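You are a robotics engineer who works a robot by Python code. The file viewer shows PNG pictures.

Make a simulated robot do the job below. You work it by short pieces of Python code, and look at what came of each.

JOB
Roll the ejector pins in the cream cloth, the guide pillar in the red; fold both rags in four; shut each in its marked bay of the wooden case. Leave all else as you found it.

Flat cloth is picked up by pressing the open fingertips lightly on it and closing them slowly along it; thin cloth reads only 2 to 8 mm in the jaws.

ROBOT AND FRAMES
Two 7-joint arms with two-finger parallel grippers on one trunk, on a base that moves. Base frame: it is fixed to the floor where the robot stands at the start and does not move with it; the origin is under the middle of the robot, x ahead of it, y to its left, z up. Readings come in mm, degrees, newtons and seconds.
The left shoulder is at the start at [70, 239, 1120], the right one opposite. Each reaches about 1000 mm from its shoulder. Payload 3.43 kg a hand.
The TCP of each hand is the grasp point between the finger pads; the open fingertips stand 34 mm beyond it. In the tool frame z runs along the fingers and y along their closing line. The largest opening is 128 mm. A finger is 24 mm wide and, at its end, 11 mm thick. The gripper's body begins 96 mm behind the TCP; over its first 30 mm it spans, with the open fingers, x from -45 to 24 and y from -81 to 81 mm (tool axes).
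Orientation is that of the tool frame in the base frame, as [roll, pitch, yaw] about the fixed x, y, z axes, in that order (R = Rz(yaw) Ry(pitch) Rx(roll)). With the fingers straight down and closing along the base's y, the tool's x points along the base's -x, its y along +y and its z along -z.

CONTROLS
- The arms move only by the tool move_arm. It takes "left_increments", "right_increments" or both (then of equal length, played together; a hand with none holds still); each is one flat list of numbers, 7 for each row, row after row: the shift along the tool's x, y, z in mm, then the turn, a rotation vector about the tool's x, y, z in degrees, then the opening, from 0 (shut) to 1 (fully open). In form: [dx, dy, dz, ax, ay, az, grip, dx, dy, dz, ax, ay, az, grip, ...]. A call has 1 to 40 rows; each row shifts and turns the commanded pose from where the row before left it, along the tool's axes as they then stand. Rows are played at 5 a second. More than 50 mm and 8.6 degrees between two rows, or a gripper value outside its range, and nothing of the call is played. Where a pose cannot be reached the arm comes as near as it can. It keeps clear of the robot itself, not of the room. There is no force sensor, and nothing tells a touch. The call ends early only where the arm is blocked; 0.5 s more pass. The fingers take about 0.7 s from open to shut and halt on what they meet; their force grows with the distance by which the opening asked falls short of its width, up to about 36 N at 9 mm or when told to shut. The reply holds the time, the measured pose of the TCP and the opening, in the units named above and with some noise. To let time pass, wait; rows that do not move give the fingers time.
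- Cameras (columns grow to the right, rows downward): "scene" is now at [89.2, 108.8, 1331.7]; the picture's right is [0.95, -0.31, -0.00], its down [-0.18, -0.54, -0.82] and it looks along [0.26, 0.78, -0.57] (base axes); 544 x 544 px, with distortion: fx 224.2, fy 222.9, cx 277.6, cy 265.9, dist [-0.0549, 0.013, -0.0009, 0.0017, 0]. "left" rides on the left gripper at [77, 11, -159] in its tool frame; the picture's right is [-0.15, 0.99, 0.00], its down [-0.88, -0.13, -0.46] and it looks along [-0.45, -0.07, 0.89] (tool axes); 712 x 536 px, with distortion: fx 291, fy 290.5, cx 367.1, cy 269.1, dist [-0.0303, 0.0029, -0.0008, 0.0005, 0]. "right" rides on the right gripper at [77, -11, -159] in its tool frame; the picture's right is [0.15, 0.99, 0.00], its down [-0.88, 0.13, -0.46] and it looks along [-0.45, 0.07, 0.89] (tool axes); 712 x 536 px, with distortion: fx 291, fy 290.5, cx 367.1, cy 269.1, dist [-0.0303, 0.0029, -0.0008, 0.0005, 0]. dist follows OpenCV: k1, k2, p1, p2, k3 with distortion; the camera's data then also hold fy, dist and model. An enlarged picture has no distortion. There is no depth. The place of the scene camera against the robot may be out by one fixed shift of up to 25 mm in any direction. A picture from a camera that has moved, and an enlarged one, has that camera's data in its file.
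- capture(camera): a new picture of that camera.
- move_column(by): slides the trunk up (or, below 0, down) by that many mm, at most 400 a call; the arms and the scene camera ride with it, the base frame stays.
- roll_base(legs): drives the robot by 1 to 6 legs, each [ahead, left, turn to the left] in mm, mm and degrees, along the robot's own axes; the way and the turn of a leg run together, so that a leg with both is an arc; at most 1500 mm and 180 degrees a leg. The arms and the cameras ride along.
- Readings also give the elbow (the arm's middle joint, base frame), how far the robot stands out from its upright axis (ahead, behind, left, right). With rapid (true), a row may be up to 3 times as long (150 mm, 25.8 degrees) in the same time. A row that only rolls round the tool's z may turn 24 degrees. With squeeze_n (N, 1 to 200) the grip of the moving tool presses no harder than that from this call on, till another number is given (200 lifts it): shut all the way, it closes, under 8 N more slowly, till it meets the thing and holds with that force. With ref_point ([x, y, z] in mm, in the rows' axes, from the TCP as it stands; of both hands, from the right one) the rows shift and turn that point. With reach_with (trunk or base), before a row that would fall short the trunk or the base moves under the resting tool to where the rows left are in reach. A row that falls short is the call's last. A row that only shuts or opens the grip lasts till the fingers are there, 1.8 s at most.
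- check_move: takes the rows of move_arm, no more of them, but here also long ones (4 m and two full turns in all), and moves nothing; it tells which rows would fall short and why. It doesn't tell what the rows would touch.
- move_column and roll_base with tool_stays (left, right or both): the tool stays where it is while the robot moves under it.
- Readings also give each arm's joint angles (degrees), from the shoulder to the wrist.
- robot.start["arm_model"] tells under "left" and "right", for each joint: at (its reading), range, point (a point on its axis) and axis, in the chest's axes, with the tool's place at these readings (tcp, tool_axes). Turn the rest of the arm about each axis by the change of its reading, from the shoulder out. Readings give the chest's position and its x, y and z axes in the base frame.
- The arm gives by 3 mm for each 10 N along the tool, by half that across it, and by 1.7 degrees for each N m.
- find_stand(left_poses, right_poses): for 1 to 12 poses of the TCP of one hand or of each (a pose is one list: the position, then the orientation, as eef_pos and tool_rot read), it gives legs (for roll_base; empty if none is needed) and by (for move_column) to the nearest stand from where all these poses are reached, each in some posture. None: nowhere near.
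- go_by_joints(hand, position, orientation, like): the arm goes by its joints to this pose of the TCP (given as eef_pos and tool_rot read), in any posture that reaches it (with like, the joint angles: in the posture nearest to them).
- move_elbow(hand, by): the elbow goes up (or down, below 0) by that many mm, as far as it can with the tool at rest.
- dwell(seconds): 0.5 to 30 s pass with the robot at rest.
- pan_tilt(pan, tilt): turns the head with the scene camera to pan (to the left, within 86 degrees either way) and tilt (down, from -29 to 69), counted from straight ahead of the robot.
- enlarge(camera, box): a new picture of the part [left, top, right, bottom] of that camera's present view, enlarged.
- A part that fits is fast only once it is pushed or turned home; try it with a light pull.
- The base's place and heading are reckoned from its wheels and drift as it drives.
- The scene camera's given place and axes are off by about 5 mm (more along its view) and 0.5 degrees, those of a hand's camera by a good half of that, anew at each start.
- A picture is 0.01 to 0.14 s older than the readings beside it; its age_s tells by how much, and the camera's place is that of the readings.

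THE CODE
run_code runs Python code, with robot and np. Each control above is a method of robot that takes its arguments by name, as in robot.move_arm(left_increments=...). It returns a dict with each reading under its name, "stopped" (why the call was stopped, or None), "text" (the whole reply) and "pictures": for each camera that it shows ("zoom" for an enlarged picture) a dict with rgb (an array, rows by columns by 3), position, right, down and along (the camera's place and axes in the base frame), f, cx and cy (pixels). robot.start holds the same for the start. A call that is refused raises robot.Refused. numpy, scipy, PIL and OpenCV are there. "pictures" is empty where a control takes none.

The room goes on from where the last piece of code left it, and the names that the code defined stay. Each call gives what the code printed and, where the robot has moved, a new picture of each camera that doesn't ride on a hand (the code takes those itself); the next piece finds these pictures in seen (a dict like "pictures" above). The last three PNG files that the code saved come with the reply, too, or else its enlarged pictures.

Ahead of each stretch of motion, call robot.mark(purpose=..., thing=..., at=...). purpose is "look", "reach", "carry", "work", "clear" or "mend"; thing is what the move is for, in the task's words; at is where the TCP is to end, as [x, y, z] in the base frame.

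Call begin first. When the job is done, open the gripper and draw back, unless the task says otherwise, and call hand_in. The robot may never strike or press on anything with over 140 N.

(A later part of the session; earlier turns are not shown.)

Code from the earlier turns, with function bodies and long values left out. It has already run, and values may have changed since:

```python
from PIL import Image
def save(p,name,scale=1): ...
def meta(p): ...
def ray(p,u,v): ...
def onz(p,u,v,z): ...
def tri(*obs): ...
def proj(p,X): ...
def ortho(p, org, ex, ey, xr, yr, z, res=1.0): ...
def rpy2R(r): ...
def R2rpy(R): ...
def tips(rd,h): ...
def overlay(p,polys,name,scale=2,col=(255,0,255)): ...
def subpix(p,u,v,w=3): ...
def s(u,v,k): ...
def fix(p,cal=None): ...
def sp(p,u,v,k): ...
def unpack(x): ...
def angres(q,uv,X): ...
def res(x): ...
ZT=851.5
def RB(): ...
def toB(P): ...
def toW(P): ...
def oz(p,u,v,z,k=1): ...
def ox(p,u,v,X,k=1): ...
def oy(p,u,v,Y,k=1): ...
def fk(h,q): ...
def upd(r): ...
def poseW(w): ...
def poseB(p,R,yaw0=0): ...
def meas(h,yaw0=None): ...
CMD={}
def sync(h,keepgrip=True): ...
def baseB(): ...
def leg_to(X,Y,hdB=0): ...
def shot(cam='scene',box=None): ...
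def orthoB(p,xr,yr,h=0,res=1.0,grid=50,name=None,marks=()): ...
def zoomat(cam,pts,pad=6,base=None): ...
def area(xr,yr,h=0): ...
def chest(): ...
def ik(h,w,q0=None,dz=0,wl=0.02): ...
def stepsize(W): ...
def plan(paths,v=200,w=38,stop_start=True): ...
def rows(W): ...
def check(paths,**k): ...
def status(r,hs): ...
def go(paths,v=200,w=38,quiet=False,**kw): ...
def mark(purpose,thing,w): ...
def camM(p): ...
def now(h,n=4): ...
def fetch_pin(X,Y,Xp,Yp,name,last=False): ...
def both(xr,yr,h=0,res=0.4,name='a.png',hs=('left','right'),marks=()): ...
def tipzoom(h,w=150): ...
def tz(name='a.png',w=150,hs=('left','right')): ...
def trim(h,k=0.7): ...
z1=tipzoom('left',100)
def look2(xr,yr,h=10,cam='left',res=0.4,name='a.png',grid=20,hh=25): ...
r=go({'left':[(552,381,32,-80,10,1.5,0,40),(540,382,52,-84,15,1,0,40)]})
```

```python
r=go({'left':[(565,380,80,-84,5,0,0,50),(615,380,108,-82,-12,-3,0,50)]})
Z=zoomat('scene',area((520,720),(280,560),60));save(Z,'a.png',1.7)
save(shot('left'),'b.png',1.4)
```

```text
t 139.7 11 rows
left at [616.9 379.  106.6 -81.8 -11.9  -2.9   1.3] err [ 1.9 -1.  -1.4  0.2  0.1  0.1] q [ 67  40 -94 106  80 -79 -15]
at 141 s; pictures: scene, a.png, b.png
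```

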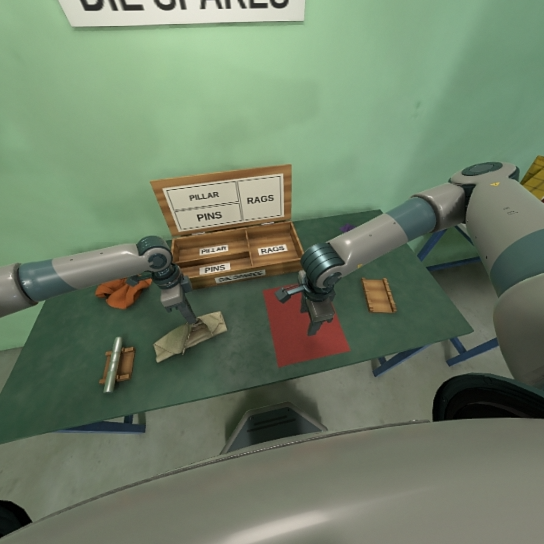

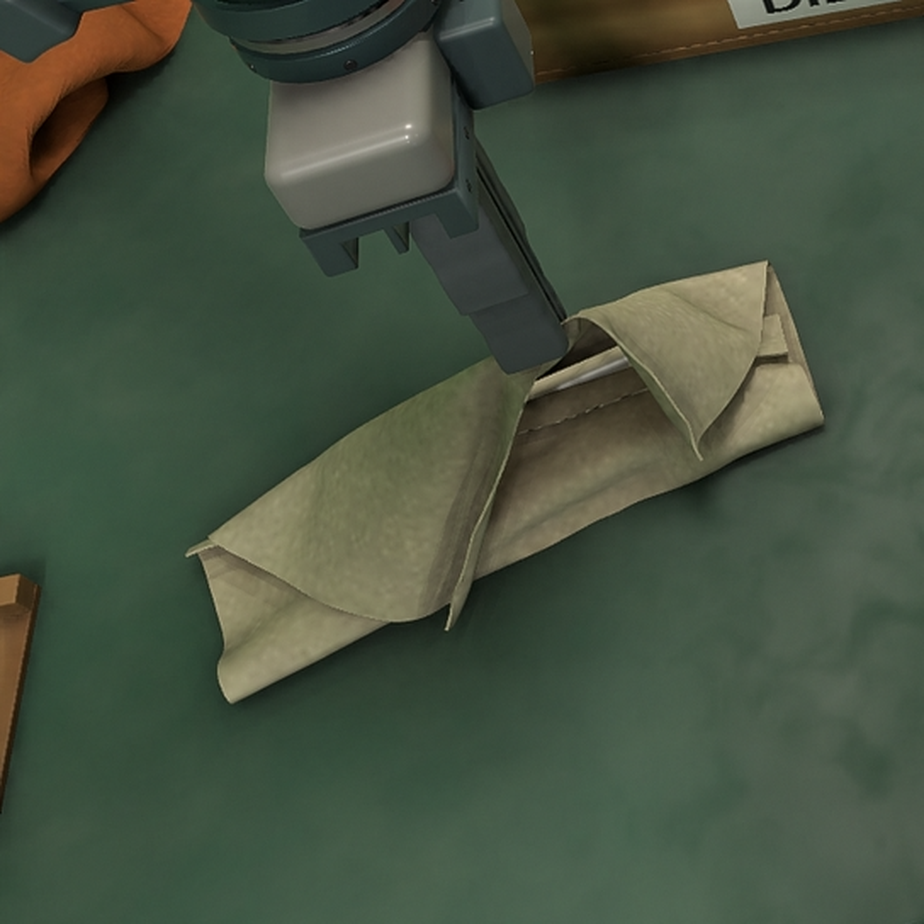

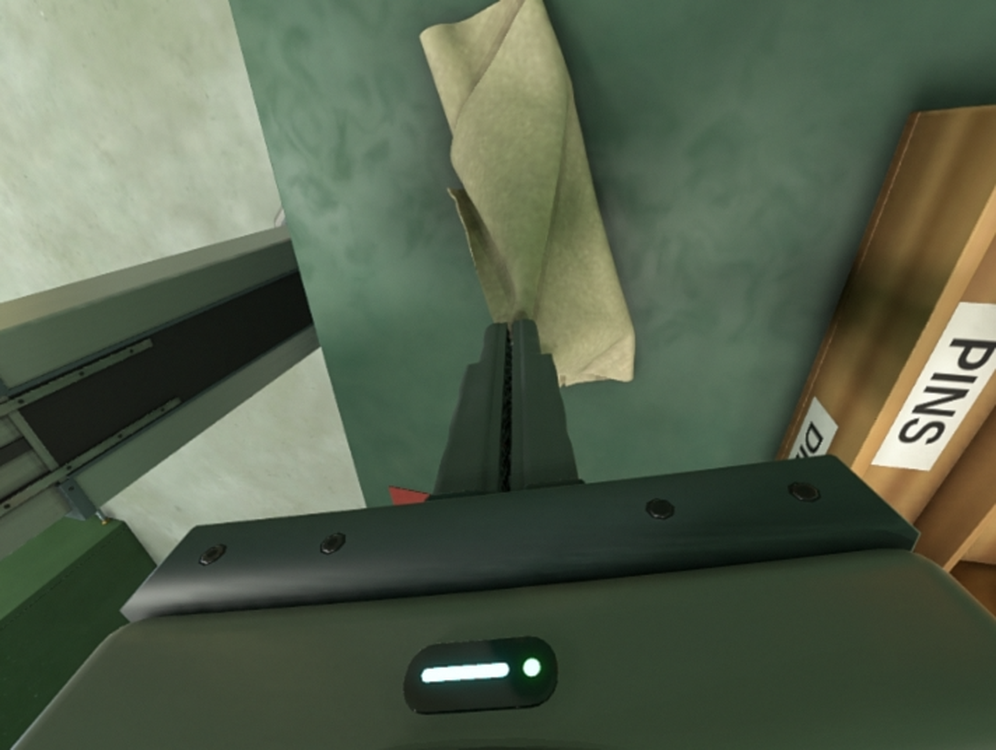

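```python
r=go({'left':[(565,378,100,-82,-5,-1,0,50),(525,376,80,-82,0,0,0,40)]})
Z=zoomat('scene',area((480,700),(280,560),60));save(Z,'b.png',1.5)
look2((480,720),(270,570))
```

```text
t 143.7 11 rows
left at [527.  375.8  79.1 -81.7  -0.1  -0.    1.3] err [ 2.  -0.2 -0.9  0.3 -0.1 -0. ] q [  61   42 -100  127   54  -80    8]
at 144 s; pictures: scene, b.png, a.png
```

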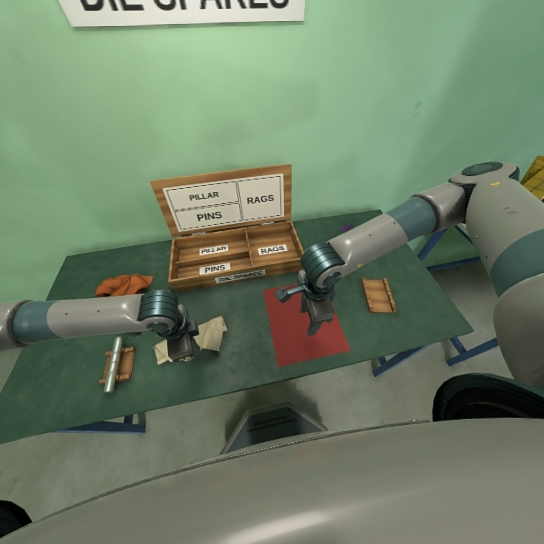

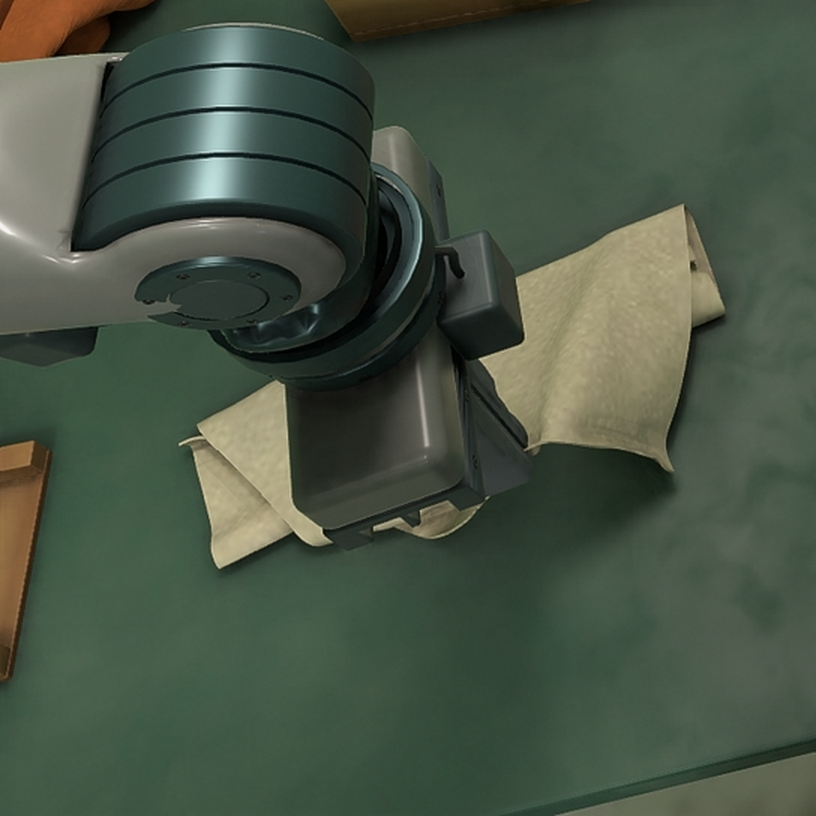

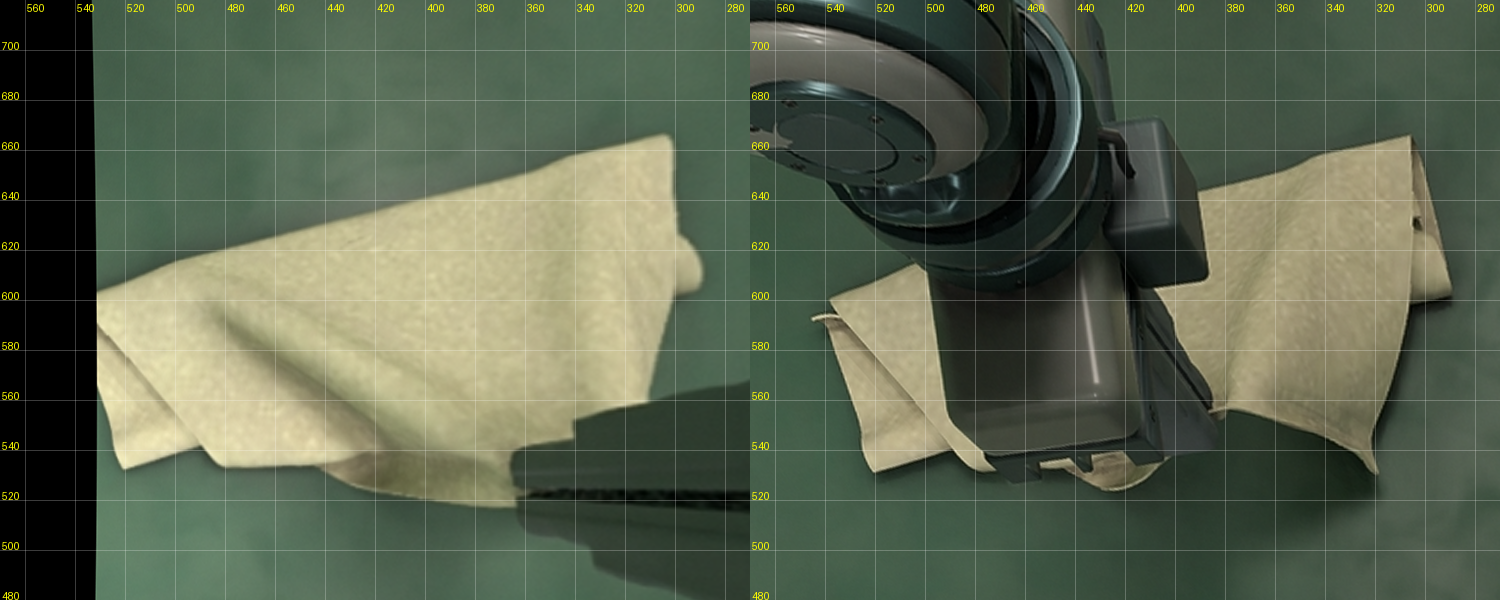

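```python
r=go({'left':[(500,374,68,-80,0,0,0,40),(480,370,42,-78,0,0,0,40)]})
Z=zoomat('scene',area((450,680),(280,560),60));save(Z,'b.png',1.5)
look2((440,690),(270,570))
```

```text
t 145.9 7 rows
left at [479.9 370.4  40.6 -77.8  -0.1   0.2   1.3] err [-0.1  0.4 -1.4  0.2 -0.1  0.2] q [  54   41 -103  128   46  -80   17]
at 146 s; pictures: scene, b.png, a.png
```

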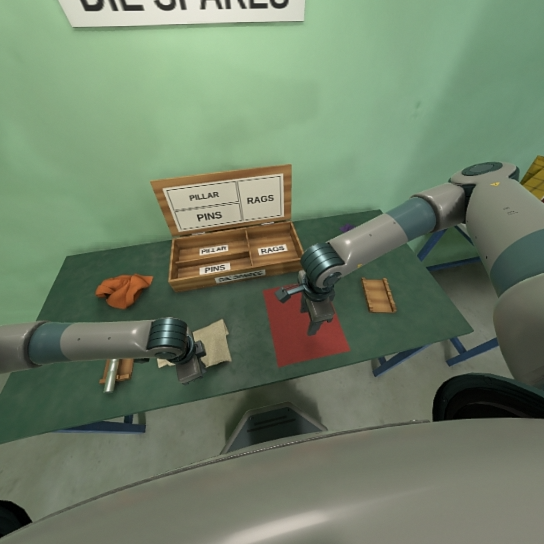

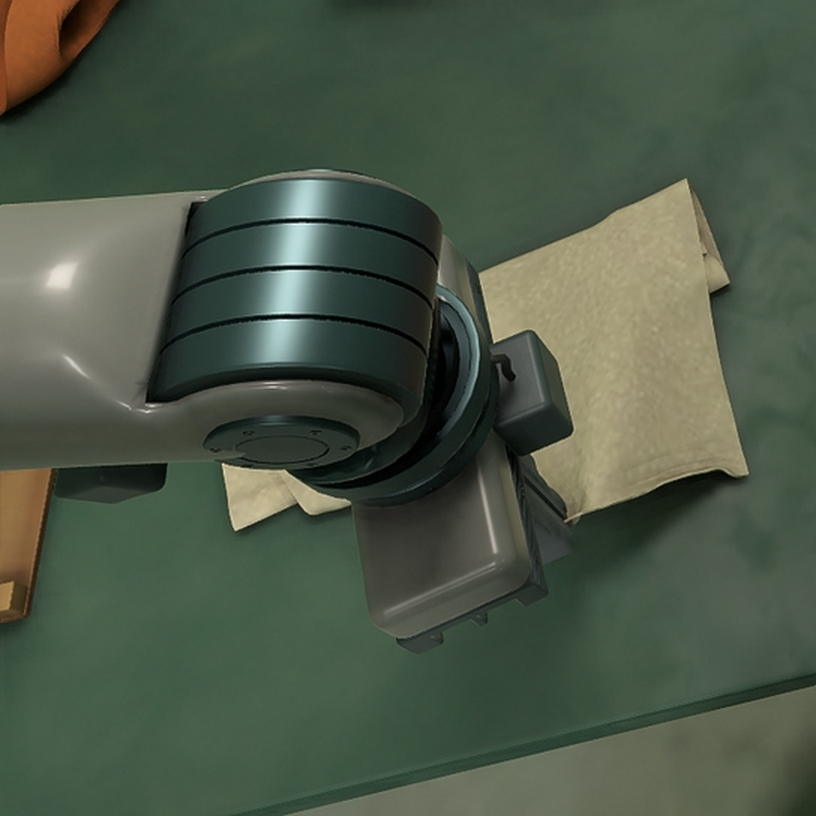

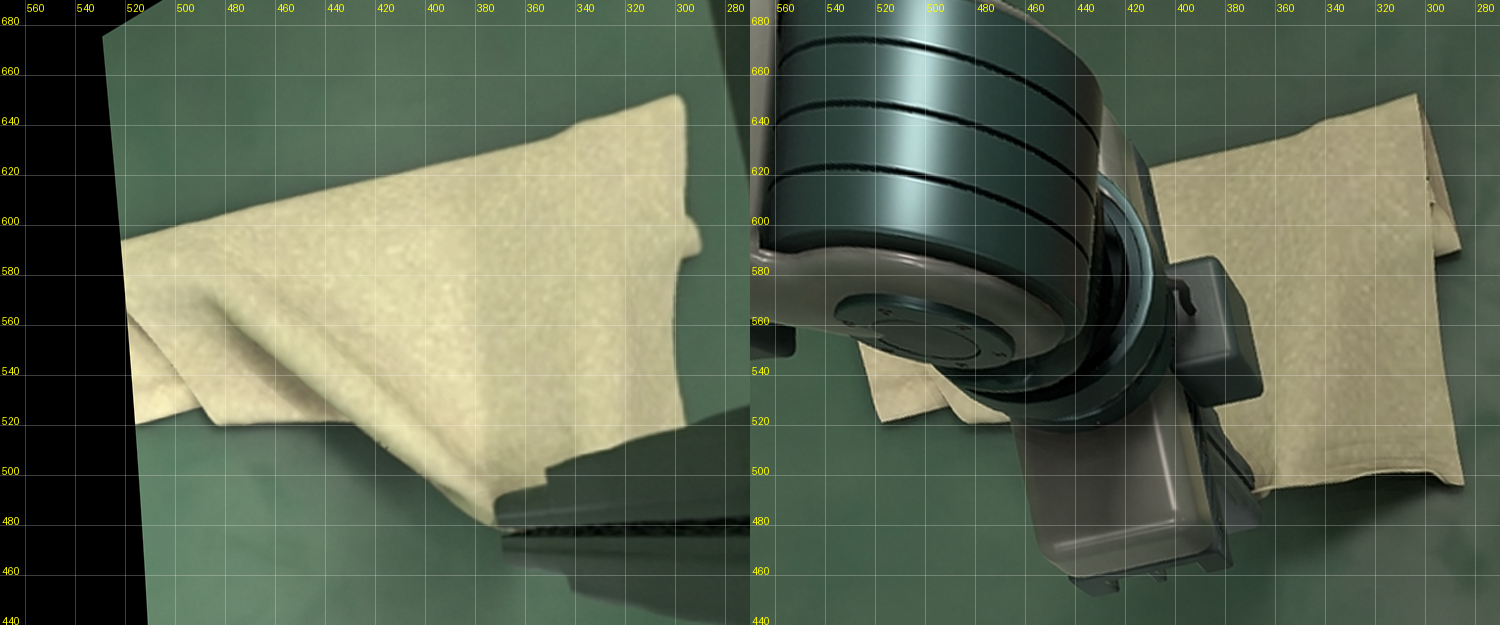

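```python
mark("mend","cream cloth: open the wrap again",(770,431,20,-76,-20,-5))
r=go({'left':[(530,378,105,-78,0,0,0,100),(615,396,145,-76,-8,-2,0,100),(705,416,118,-76,-16,-4,0,100)]})
Z=zoomat('scene',area((500,760),(280,570),110));save(Z,'a.png',1.7)
save(shot('left'),'b.png',1.4)
```

```text
t 149.1 14 rows
left at [705.1 417.4 116.1 -75.9 -15.6  -4.    1.3] err [ 0.1  1.4 -1.9  0.1  0.4 -0. ] q [ 69  36 -91  85  89 -83 -28]
at 151 s; pictures: scene, a.png, b.png
```

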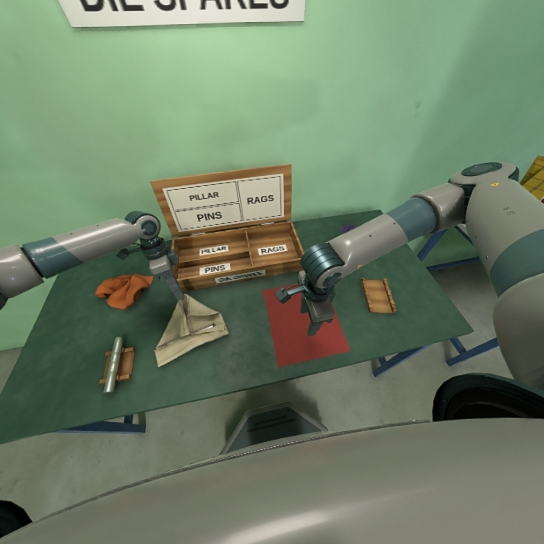

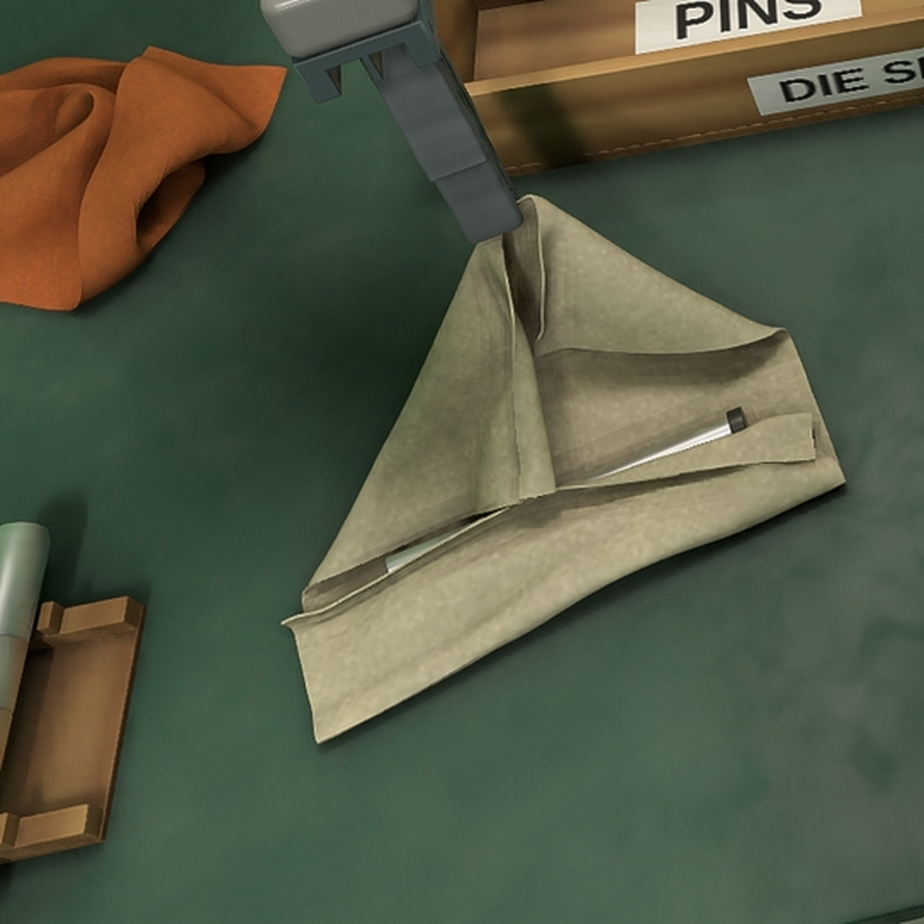

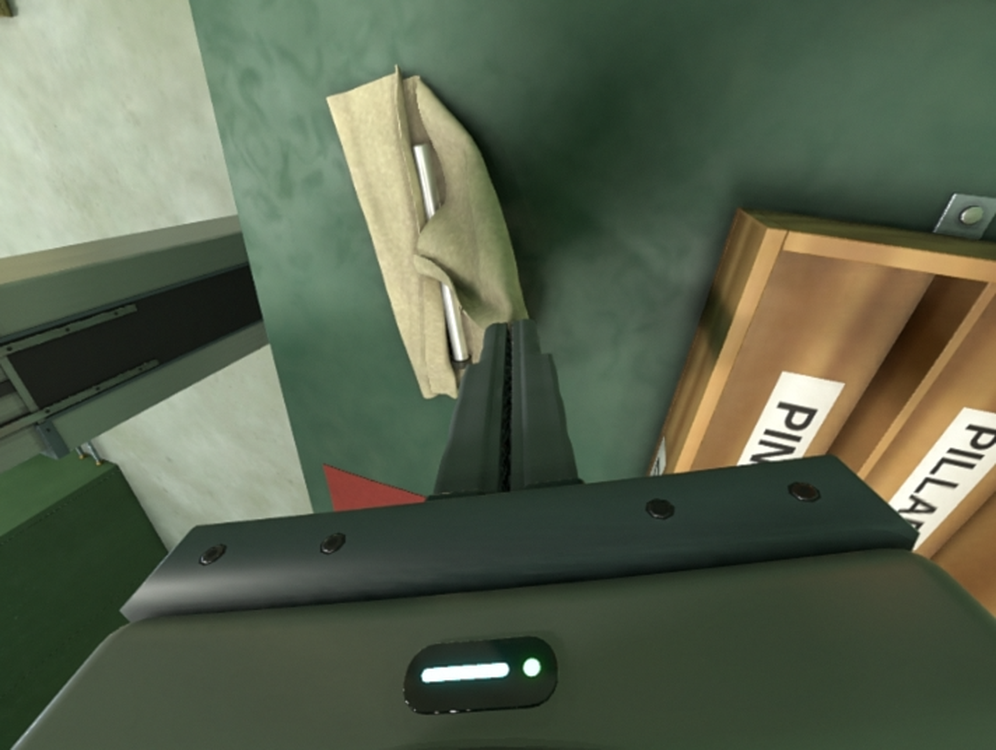

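```python
r=go({'left':[(750,427,65,-76,-20,-5,0,100),(768,432,14,-76,-22,-5,0,70)]})
mark("clear","cream cloth",(740,470,110,-76,0,0))
r=go({'left':[(776,434,12,-76,-22,-5,16,-0.6),(778,436,35,-76,-18,-4,20,80),(730,490,125,-76,0,0,28,160)]})
Z=zoomat('scene',area((500,800),(280,600),30));save(Z,'b.png',1.7)
look2((490,820),(270,620),h=8,res=0.5)
```

```text
t 154.4 8 rows
left at [766.6 432.8  18.1 -76.  -20.5  -5.3   1.4] err [-1.4  0.8  4.1 -0.   1.5 -0.3] q [ 63  21 -89  44  91 -83 -54]
STOPPED stopped in row 4 (left hand): the arm was blocked; the commanded pose is now the measured one
t: 155.6
left_eef_pos: [607.6, 648.2, 899.7]
left_tool_rot: [-162.7, 0.8, 121.6]
left_opening: 15.4
left_joint angles: [62.7, 24.0, -89.5, 51.9, 89.1, -78.8, -48.9]
left_elbow: [359.3, 727.2, 1267.6]
right_eef_pos: [481.9, 192.3, 1038.4]
right_tool_rot: [179.9, 0.1, 107.8]
right_opening: 60.5
right_joint angles: [79.7, 38.7, -113.6, 133.8, -117.4, 74.9, 10.0]
right_elbow: [606.6, -104.1, 1376.5]
left joints allow a turn about the tool's z of: [110.0, -220.0]
trunk travel left (down, up): [-931.0, 9.0]
robot x, y, heading: [67.7, 233.9, 17.2]
stands out: [768.0, 299.0, 455.0, 563.0]
chest position: [64.0, 232.5, 1450.9]
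chest axes: [[0.9549, 0.297, 0.0016], [-0.297, 0.9549, -0.0007], [-0.0018, 0.0001, 1.0]]
head pan, tilt: [-12.0, 52.0]
stopped in row 4 (left hand): the arm was blocked; the commanded pose is now the measured one
left at [764.7 432.6  15.7 -76.  -16.6  -5.   15.4] err [  34.7  -57.4 -109.3   -0.   -16.6   -5. ] q [ 63  24 -90  52  89 -79 -49]
Traceback (most recent call last):
  File "code58", line 4, in <module>
    r=go({'left':[(776,434,12,-76,-22,-5,16,-0.6),(778,436,35,-76,-18,-4,20,80),(730,490,125,-76,0,0,28,160)]})
  File "code13", line 56, in go
    raise RuntimeError('stopped')
RuntimeError: stopped
at 156 s; pictures: scene
```

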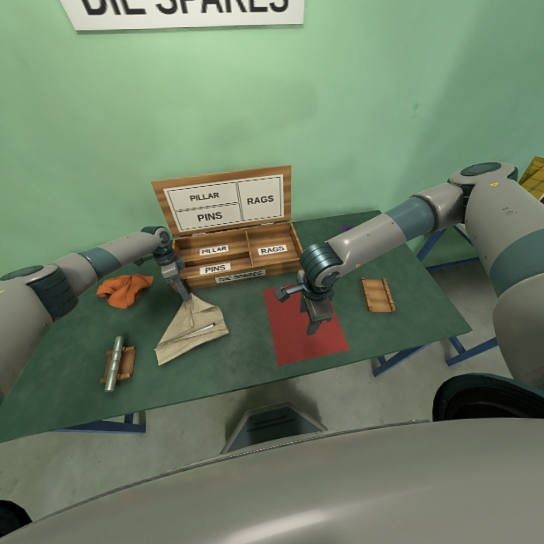

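```python
def handpts(o):
    P=[]
    for sg in (1,-1):
        for z,t in ((34,9),(26,11),(15,11),(4,11),(2,18),(-15,19),(-30,20),(-45,21),(-60,22),(-78,23),(-95,24)):
            for x in (-12,12):
                for y in (o/2,o/2+t): P.append((x,sg*y,z))
    nf=len(P)
    for z in (-96,-112,-126,-150):
        for x in (-45 if z<-100 else -45,-10,24):
            for y in (-81,-55,-27,0,27,55,81): P.append((x,y,z))
    for x in (55,80,103):
        for y in (-33,0,33):
            for z in (-150,-195): P.append((x,y,z))
    for x in (-85,-60):
        for y in (-22,22):
            for z in (-120,-165): P.append((x,y,z))
    for z in (-170,-210,-250,-290):
        for a_ in range(0,360,30): P.append((55*np.cos(np.radians(a_)),55*np.sin(np.radians(a_)),z))
    return np.array(P,float),nf
CASE=dict(x0=809,x1=1043,y0=-55,y1=481,top=78,t=9,dy=158,dx=926,dtop=52,floor=9)
OBS={}
def mkobs():
    c=CASE
    OBS.update(front=((c['x0'],c['y0'],0),(c['x0']+c['t'],c['y1'],c['top'])),back=((c['x1']-c['t'],c['y0'],0),(c['x1'],c['y1'],c['top'])),
      lwall=((c['x0'],c['y1']-c['t'],0),(c['x1'],c['y1'],c['top'])),rwall=((c['x0'],c['y0'],0),(c['x1'],c['y0']+c['t'],c['top'])),
      div=((c['x0'],c['dy']-4,0),(c['x1'],c['dy']+4,c['top'])),ldiv=((c['dx']-4,c['dy'],0),(c['dx']+4,c['y1'],c['dtop'])),
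      floor=((c['x0'],c['y0'],0),(c['x1'],c['y1'],c['floor'])),
      prack=((465,585,0),(650,690,45)),nrack=((535,-365,0),(710,-220,32)),wall=((1150,-2000,-900),(1300,2000,1500)))
    for i in range(6): OBS['lid%d'%i]=((1042+7*i,c['y0'],80+42*i),(1072+7*i,c['y1'],122+42*i))
mkobs()
def clear(W,skip=()):
    best={}
    Wd=np.vstack([W[:1]]+[W[i]+(W[i+1]-W[i])*np.array([[.33],[.66],[1]]) for i in range(len(W)-1)])
    for w in Wd:
        p,R=poseW(w);H,nf=handpts(max(w[6],0));Q=toB(H@R.T+p)-[0,0,ZT]
        for k,(lo,hi) in OBS.items():
            if k in skip: continue
            d=np.maximum(np.array(lo)-Q,Q-np.array(hi));dd=np.where((d<0).all(1),d.max(1),np.linalg.norm(np.maximum(d,0),axis=1))
            best[k]=min(best.get(k,1e9),dd.min())
        on=(Q[:,0]>405)&(Q[:,1]>-580)&(Q[:,1]<1012);on[:nf]=False
        if on.any(): best['table(body)']=min(best.get('table(body)',1e9),Q[on,2].min())
    return best
_go=go
def go(paths,v=200,w=38,quiet=False,skip=(),margin=6,**kw):
    Ws=plan(paths,v,w)
    for h in Ws:
        bad={k:round(float(d),1) for k,d in clear(Ws[h],skip).items() if d<margin}
        if bad: raise RuntimeError('clearance %s %s'%(h,bad))
    return _go(paths,v,w,quiet,**kw)
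print({k:round(d,1) for k,d in clear(np.array([CMD['left']]*2)).items() if d<40})
CMD['left'][6]=16
r=go({'left':[(760,432,32,-76,-5,-3,20,60),(748,440,70,-76,0,0,24,100),(720,490,125,-76,0,0,28,160)]},skip=('front',))
Z=zoomat('scene',area((500,800),(280,600),30));save(Z,'b.png',1.7)
look2((490,820),(270,620),h=8,res=0.5)
```

```text
{'front': np.float64(-3.2), 'lwall': np.float64(13.3), 'floor': np.float64(17.4)}
t 158.4 6 rows
left at [731.6 492.  125.5 -75.   -2.9   0.3  28.3] err [11.6  2.   0.5  1.  -2.9  0.3] q [ 70  45 -92  94  77 -77 -25]
at 158 s; pictures: scene, b.png, a.png
```

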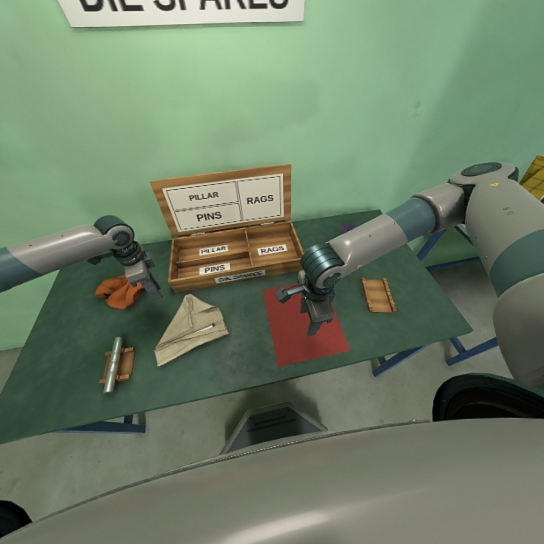

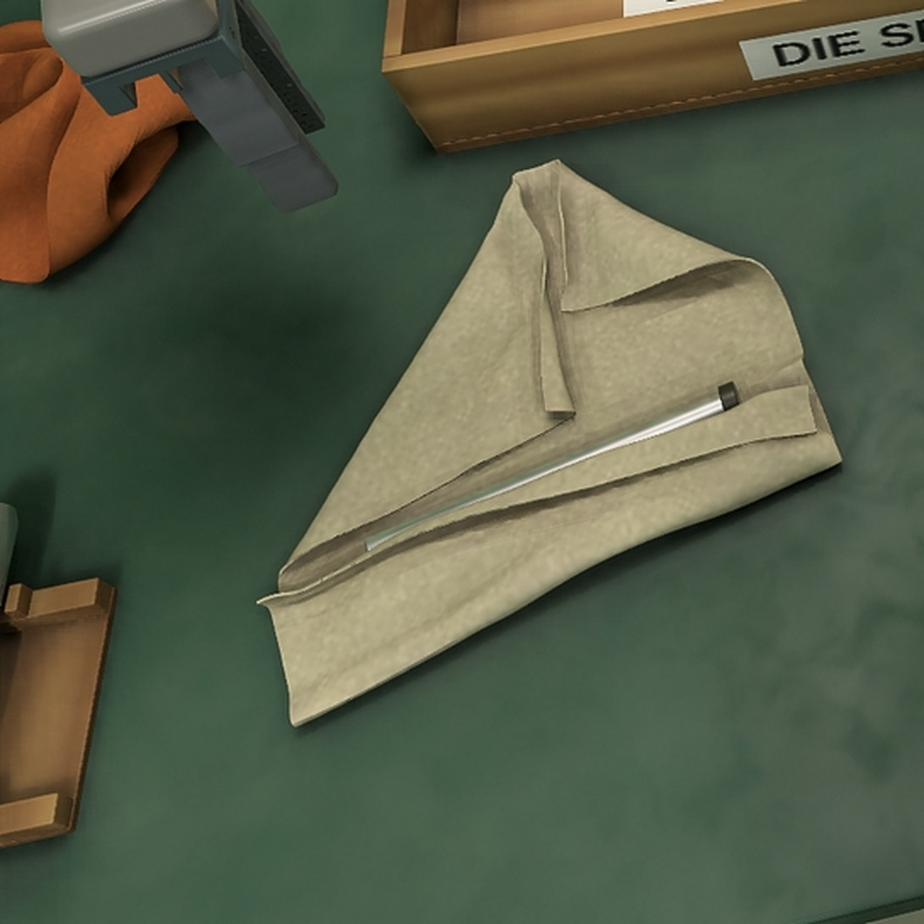

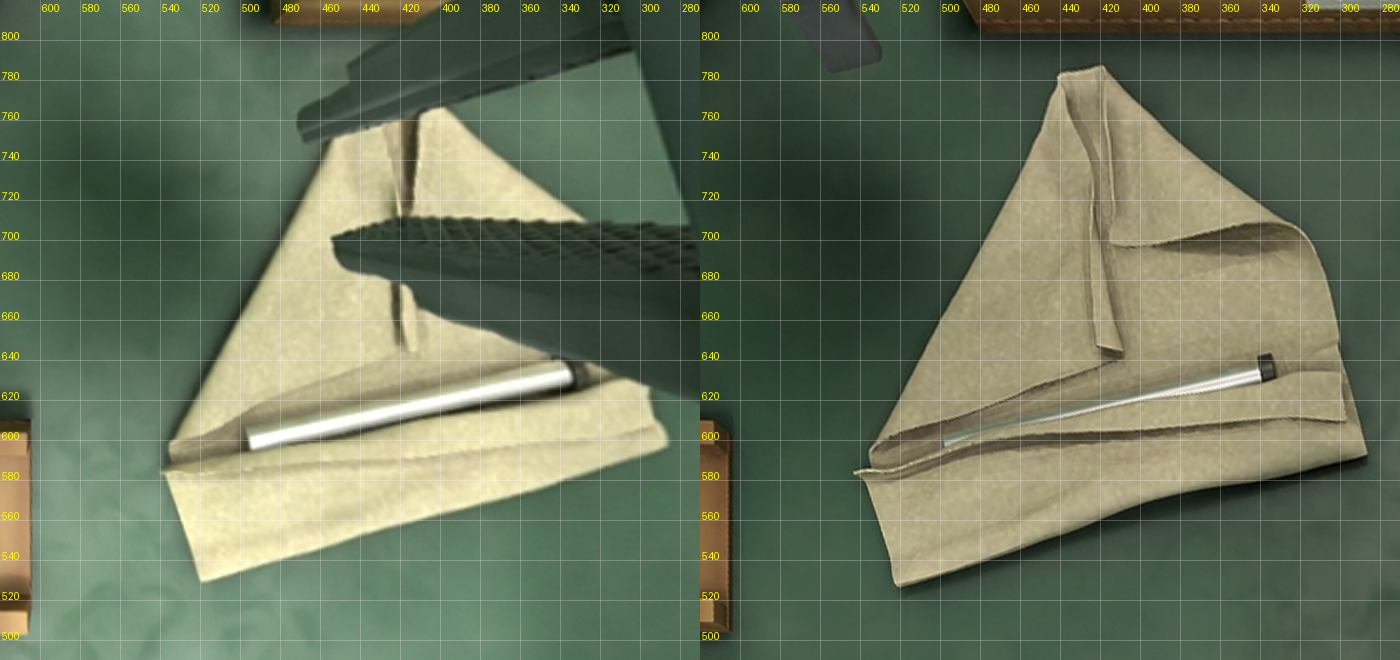

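```python
sync('left')
def lin(c,ang,d): return (c[0]+d*np.cos(np.radians(ang)),c[1]+d*np.sin(np.radians(ang)))
c=(598,384)
mark("mend","ejector pins: draw together in the fold",(*c,3,-75,0,0))
r=go({'left':[(625,405,75,-75,0,0,80),(*c,32,-75,0,0,84,120)]})
L=shot('left');orthoB(L,(520,700),(300,480),7,0.25,grid=20,name='a.png',marks=[lin(c,15,42),lin(c,15,-42),lin(c,15,53)])
```

```text
t 160.4 7 rows
left at [597.5 383.8  30.7 -75.    0.2  -0.   83.3] err [-0.5 -0.2 -1.3  0.   0.2 -0. ] q [ 58  40 -98 111  56 -74   3]
at 160 s; pictures: scene, a.png
```

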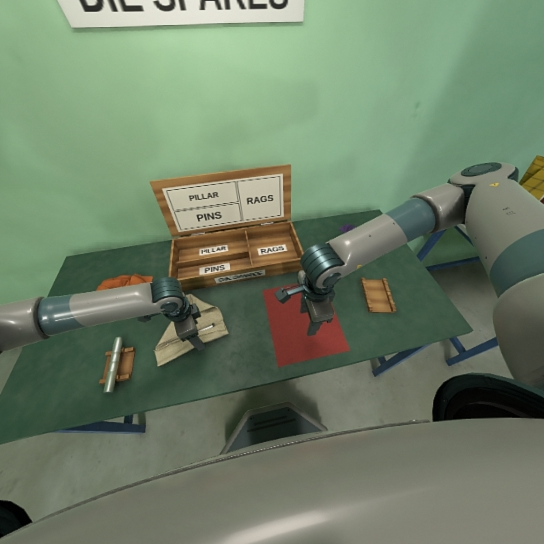

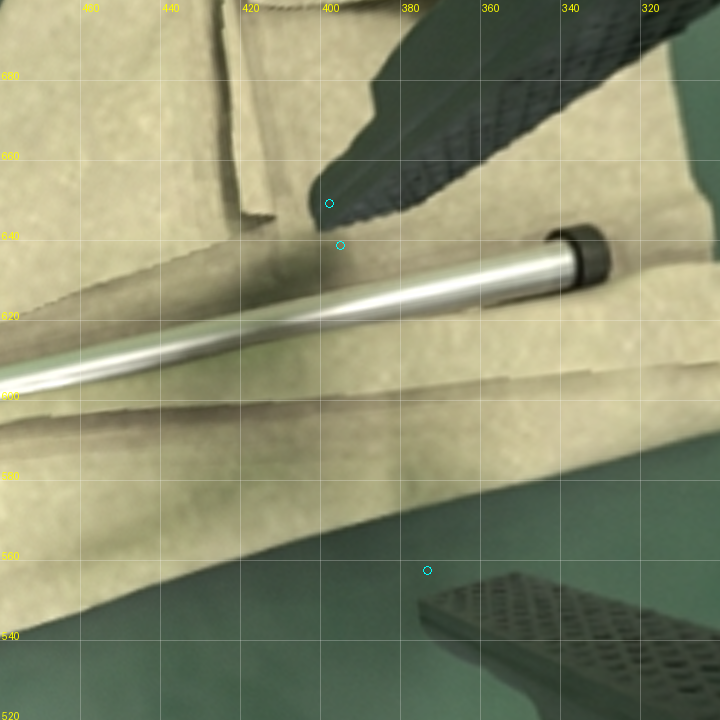

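```python
r=go({'left':[(600.5,384,22,-75,0,0,70,-0.4),(600.5,384,3.5,-75,0,0,70,40),(594,382.3,3.5,-75,0,0,46,-1.0),(594,382.3,3.5,-75,0,0,30,-0.4)]},squeeze_n=14)
z1=tipzoom('left',200)
r=go({'left':[(575,383,3.5,-82,0,0,30,35),(550,384,3.5,-90,0,0,30,35)]})
Image.fromarray(np.hstack([z1['rgb'],tipzoom('left',200)['rgb']])).save('b.png')
look2((490,820),(250,600),h=8,res=0.5)
```

```text
t 163.9 11 rows
left at [591.6 380.7   3.2 -75.   -0.2  -0.3  42.5] err [-2.4 -1.6 -0.3 -0.  -0.2 -0.3] q [ 56  39 -98 108  54 -72   2]
t 166.4 7 rows
left at [548.7 383.    2.  -90.   -0.3  -0.3  42.5] err [-1.3 -1.  -1.5 -0.  -0.3 -0.3] q [  56   40 -103  114   50  -71   -6]
at 167 s; pictures: scene, b.png, a.png
```

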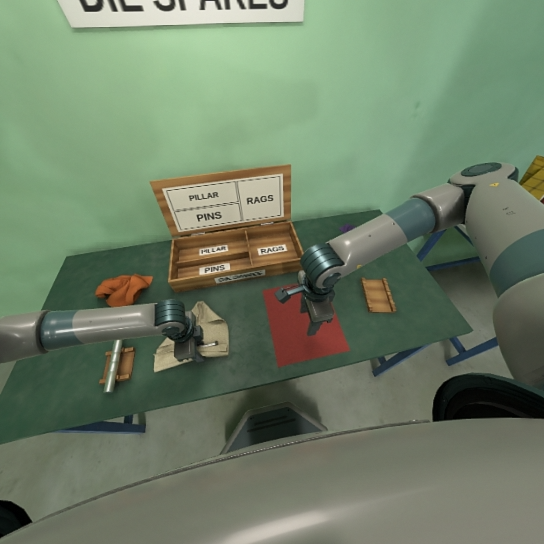

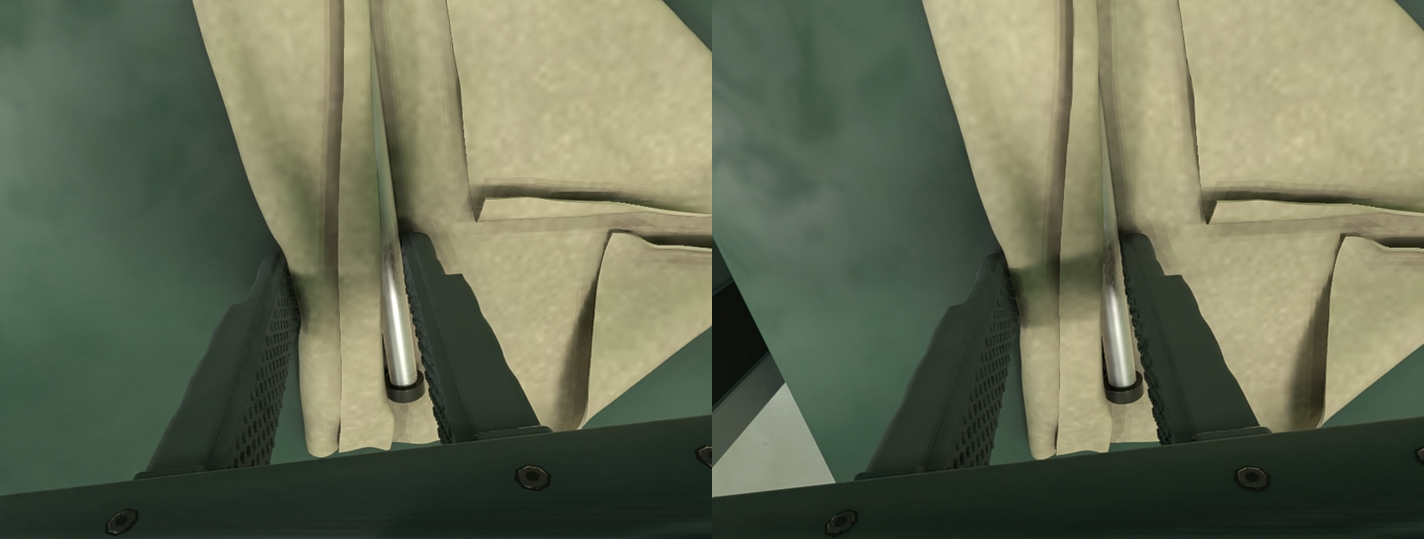

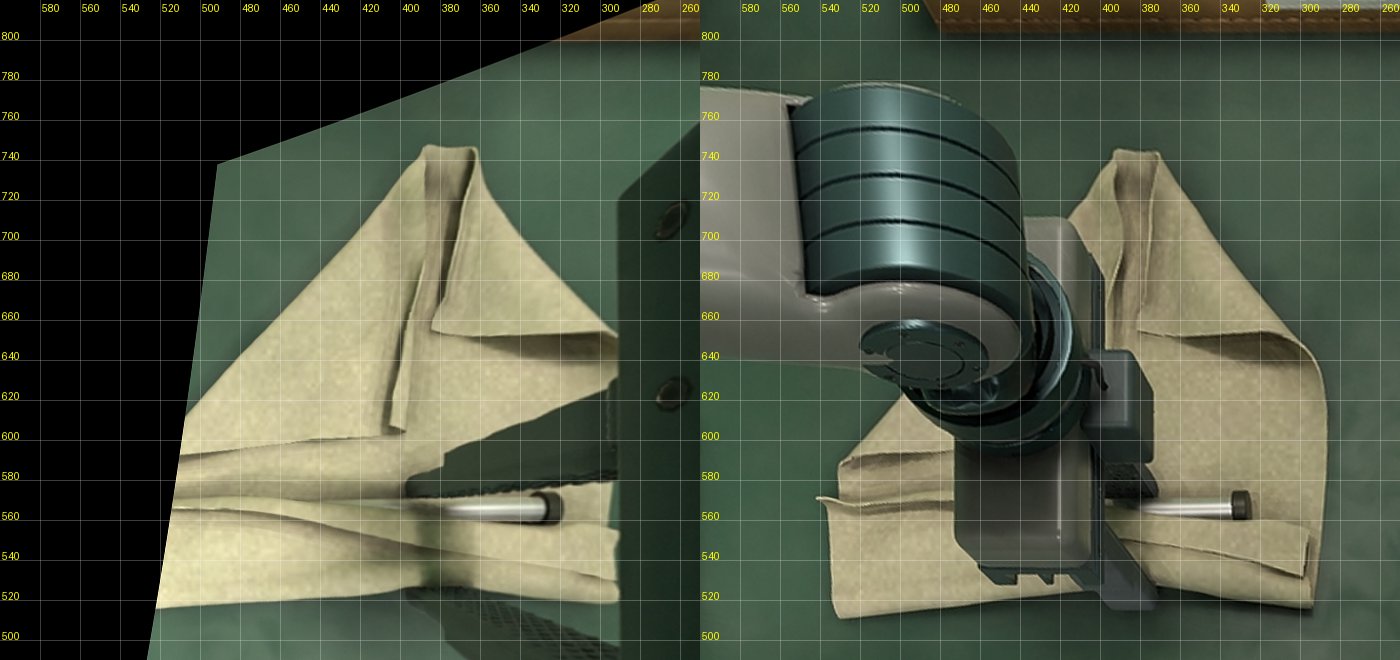

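```python
mark("mend","cream cloth: unfold the left corner",(625,398,2,0,0,0))
r=go({'left':[(550,384,4,-90,0,0,54,-0.4),(555,386,35,-88,0,0,54,90),(622,398,45,-10,0,0,30),(625,398,28,0,0,0,28,80)]},squeeze_n=200)
L=tipzoom('left',110);save(L,'b.png',1.3)
look2((560,760),(280,480),h=5,res=0.3)
```

```text
t 171.1 18 rows
left at [623.8 398.   24.6   0.2   0.   -0.1  28.1] err [-1.2 -0.  -3.4  0.2  0.  -0.1] q [ 49  40 -83 106  54 -80  68]
at 171 s; pictures: scene, b.png, a.png
```

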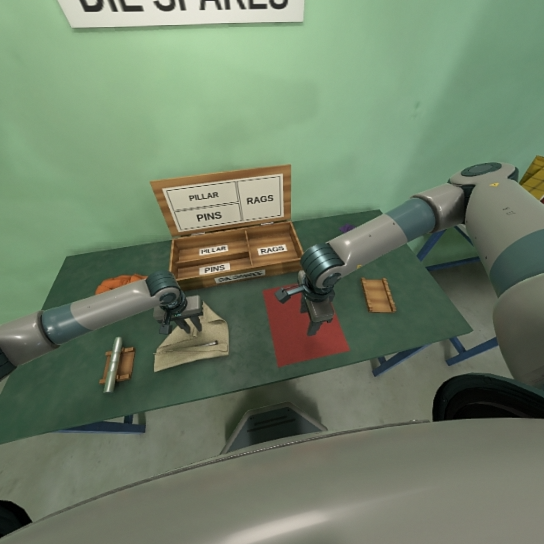

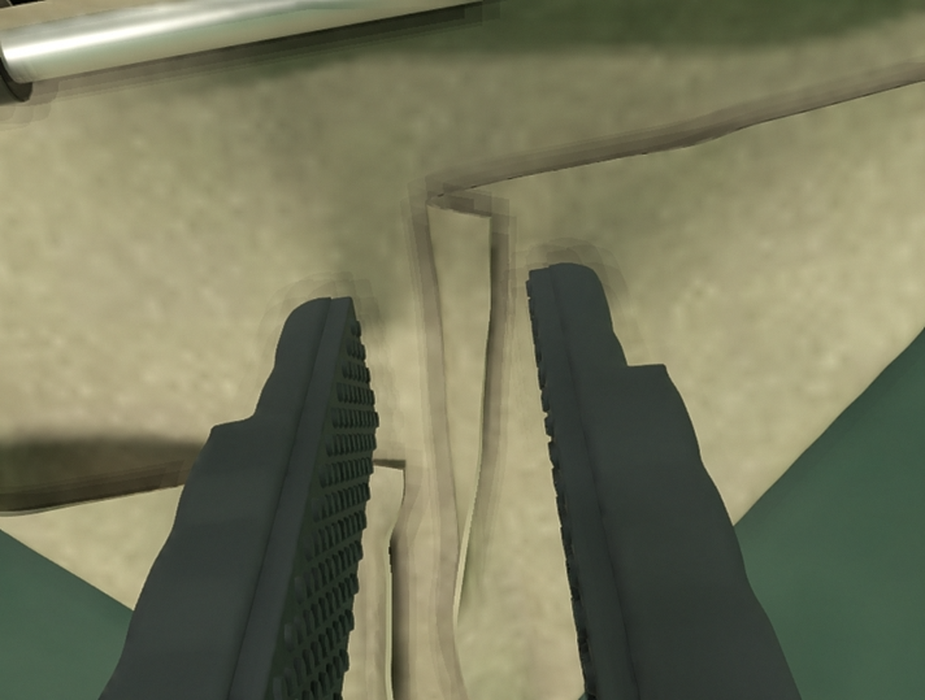

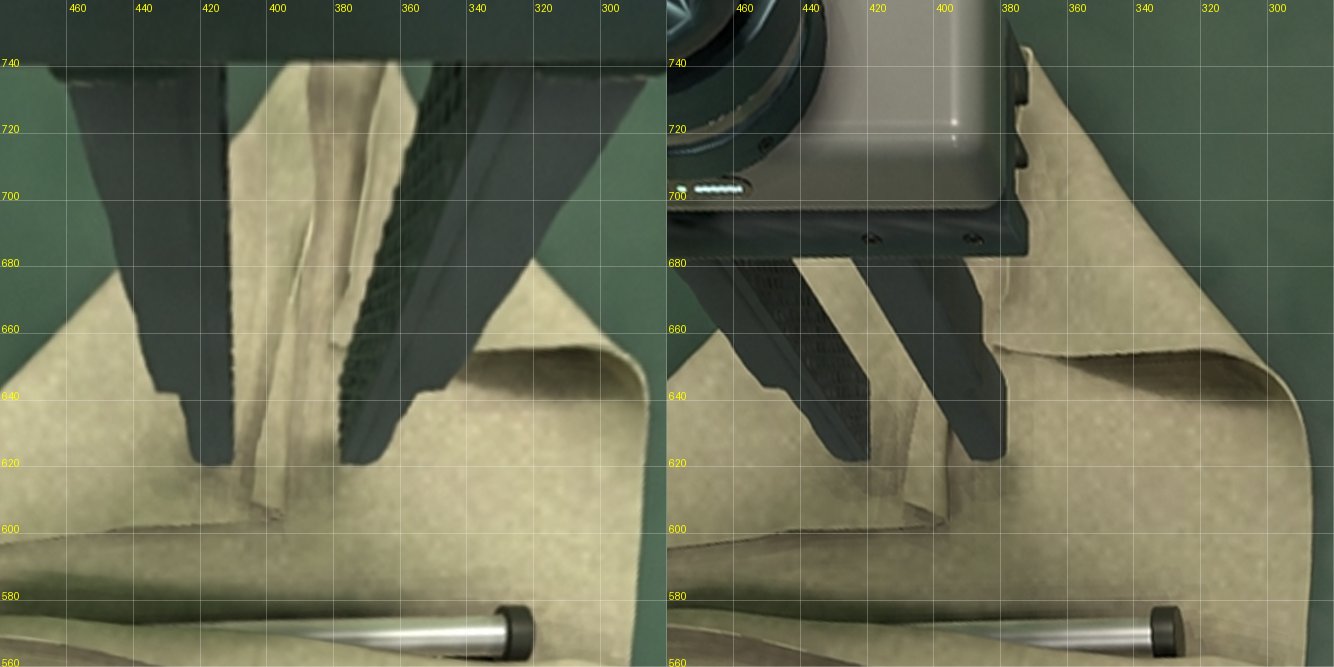

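```python
trim('left',0.7)
r=go({'left':[(626,399.5,2.2,0,0,0,26,40)]})
r=go({'left':[(626,399.5,2.2,0,0,0,3,-1.0),(626,399.5,2.2,0,0,0,0,-0.4)]})
z1=tipzoom('left',100)
if r['left_opening']>1.2: r=go({'left':[(632,405,28,-6,0,0,0,50)]})
Image.fromarray(np.hstack([z1['rgb'],tipzoom('left',180)['rgb']])).save('b.png')
```

```text
t 172.5 3 rows
left at [625.3 398.6   2.    0.1  -0.1  -0.2  26.4] err [-0.7 -0.9 -0.2  0.1 -0.1 -0.2] q [ 48  39 -84 103  53 -77  66]
t 184.3 7 rows
left at [627.1 399.2   2.3   0.2  -0.4  -0.2   1.9] err [ 1.1 -0.3  0.1  0.2 -0.4 -0.2] q [ 48  39 -83 103  53 -78  66]
t 185.5 3 rows
left at [632.6 403.4  27.2  -5.8  -0.3  -0.2   1.9] err [ 0.6 -1.6 -0.8  0.2 -0.3 -0.2] q [ 50  40 -83 105  56 -79  60]
at 185 s; pictures: scene, b.png
```

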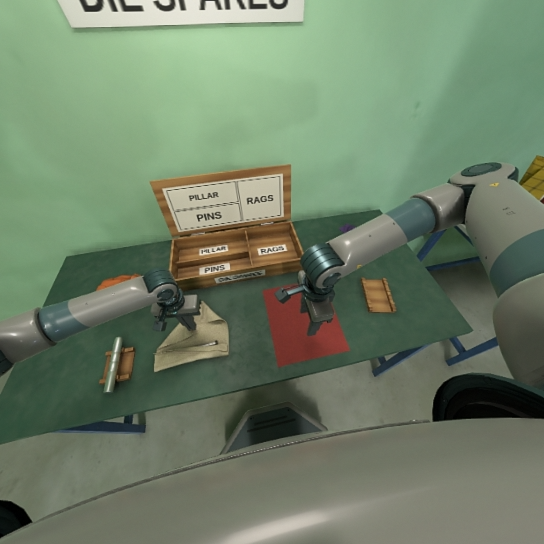

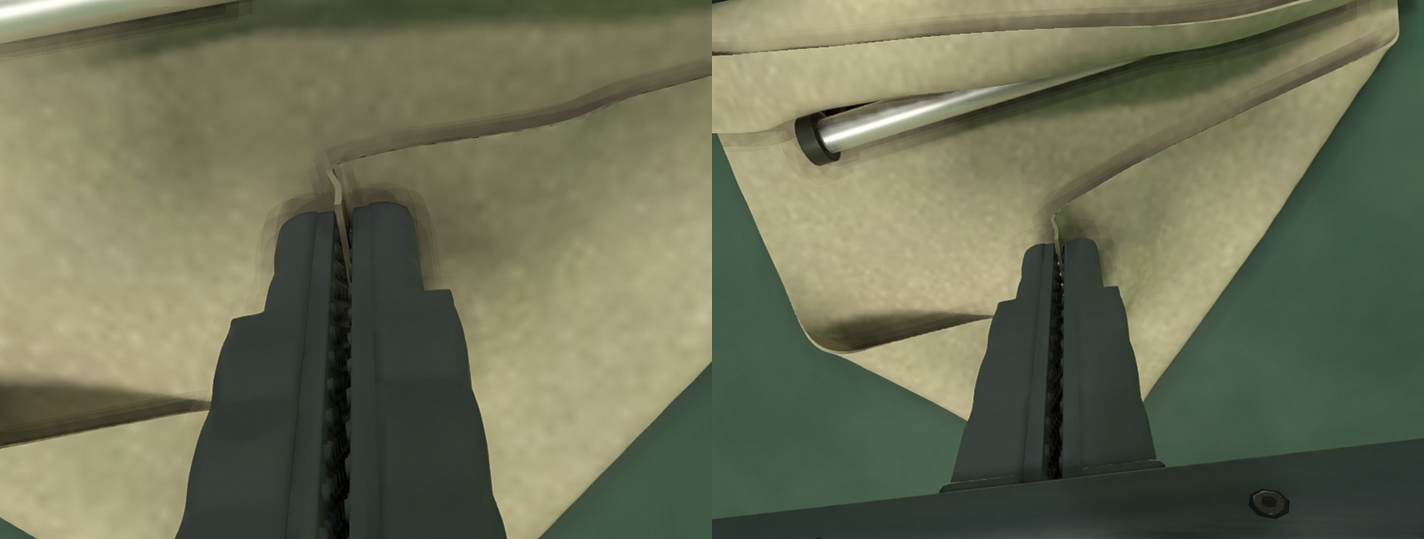

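```python
_plan=plan
def plan(paths,v=200,w=38):
    out=_plan(paths,v,w)
    for h,W in out.items():
        g=W[:,6].copy();q=g.copy();last=g[0]
        for i in range(1,len(g)):
            j=i
            while j+1<len(g) and abs(g[j+1]-g[j])>1e-6 and np.sign(g[j+1]-g[j])==np.sign(g[i]-g[i-1]): j+=1
            end=g[j]
            if abs(end-g[i])<3.2 and abs(g[i]-g[i-1])>1e-6: last=end
            elif abs(g[i]-last)>=3.2: last=g[i]
            q[i]=last
        W[:,6]=q
    return out
mark("mend","cream cloth: unfold the left corner",(726,512,16,-90,0,-25))
r=go({'left':[(672,450,64,-45,-4,-10,0,100),(712,496,40,-80,-6,-22,0,100),(728,514,16,-90,-6,-28,0,70)]})
Z=zoomat('scene',area((500,780),(280,560),30));save(Z,'b.png',1.5)
look2((490,790),(260,580),h=6,res=0.45)
```

```text
t 189.0 15 rows
left at [725.8 513.5  15.9 -90.1  -5.7 -28.1   1.9] err [-2.2 -0.5 -0.1 -0.1  0.3 -0.1] q [ 50  46 -75  68 102 -64 -81]
at 190 s; pictures: scene, b.png, a.png
```

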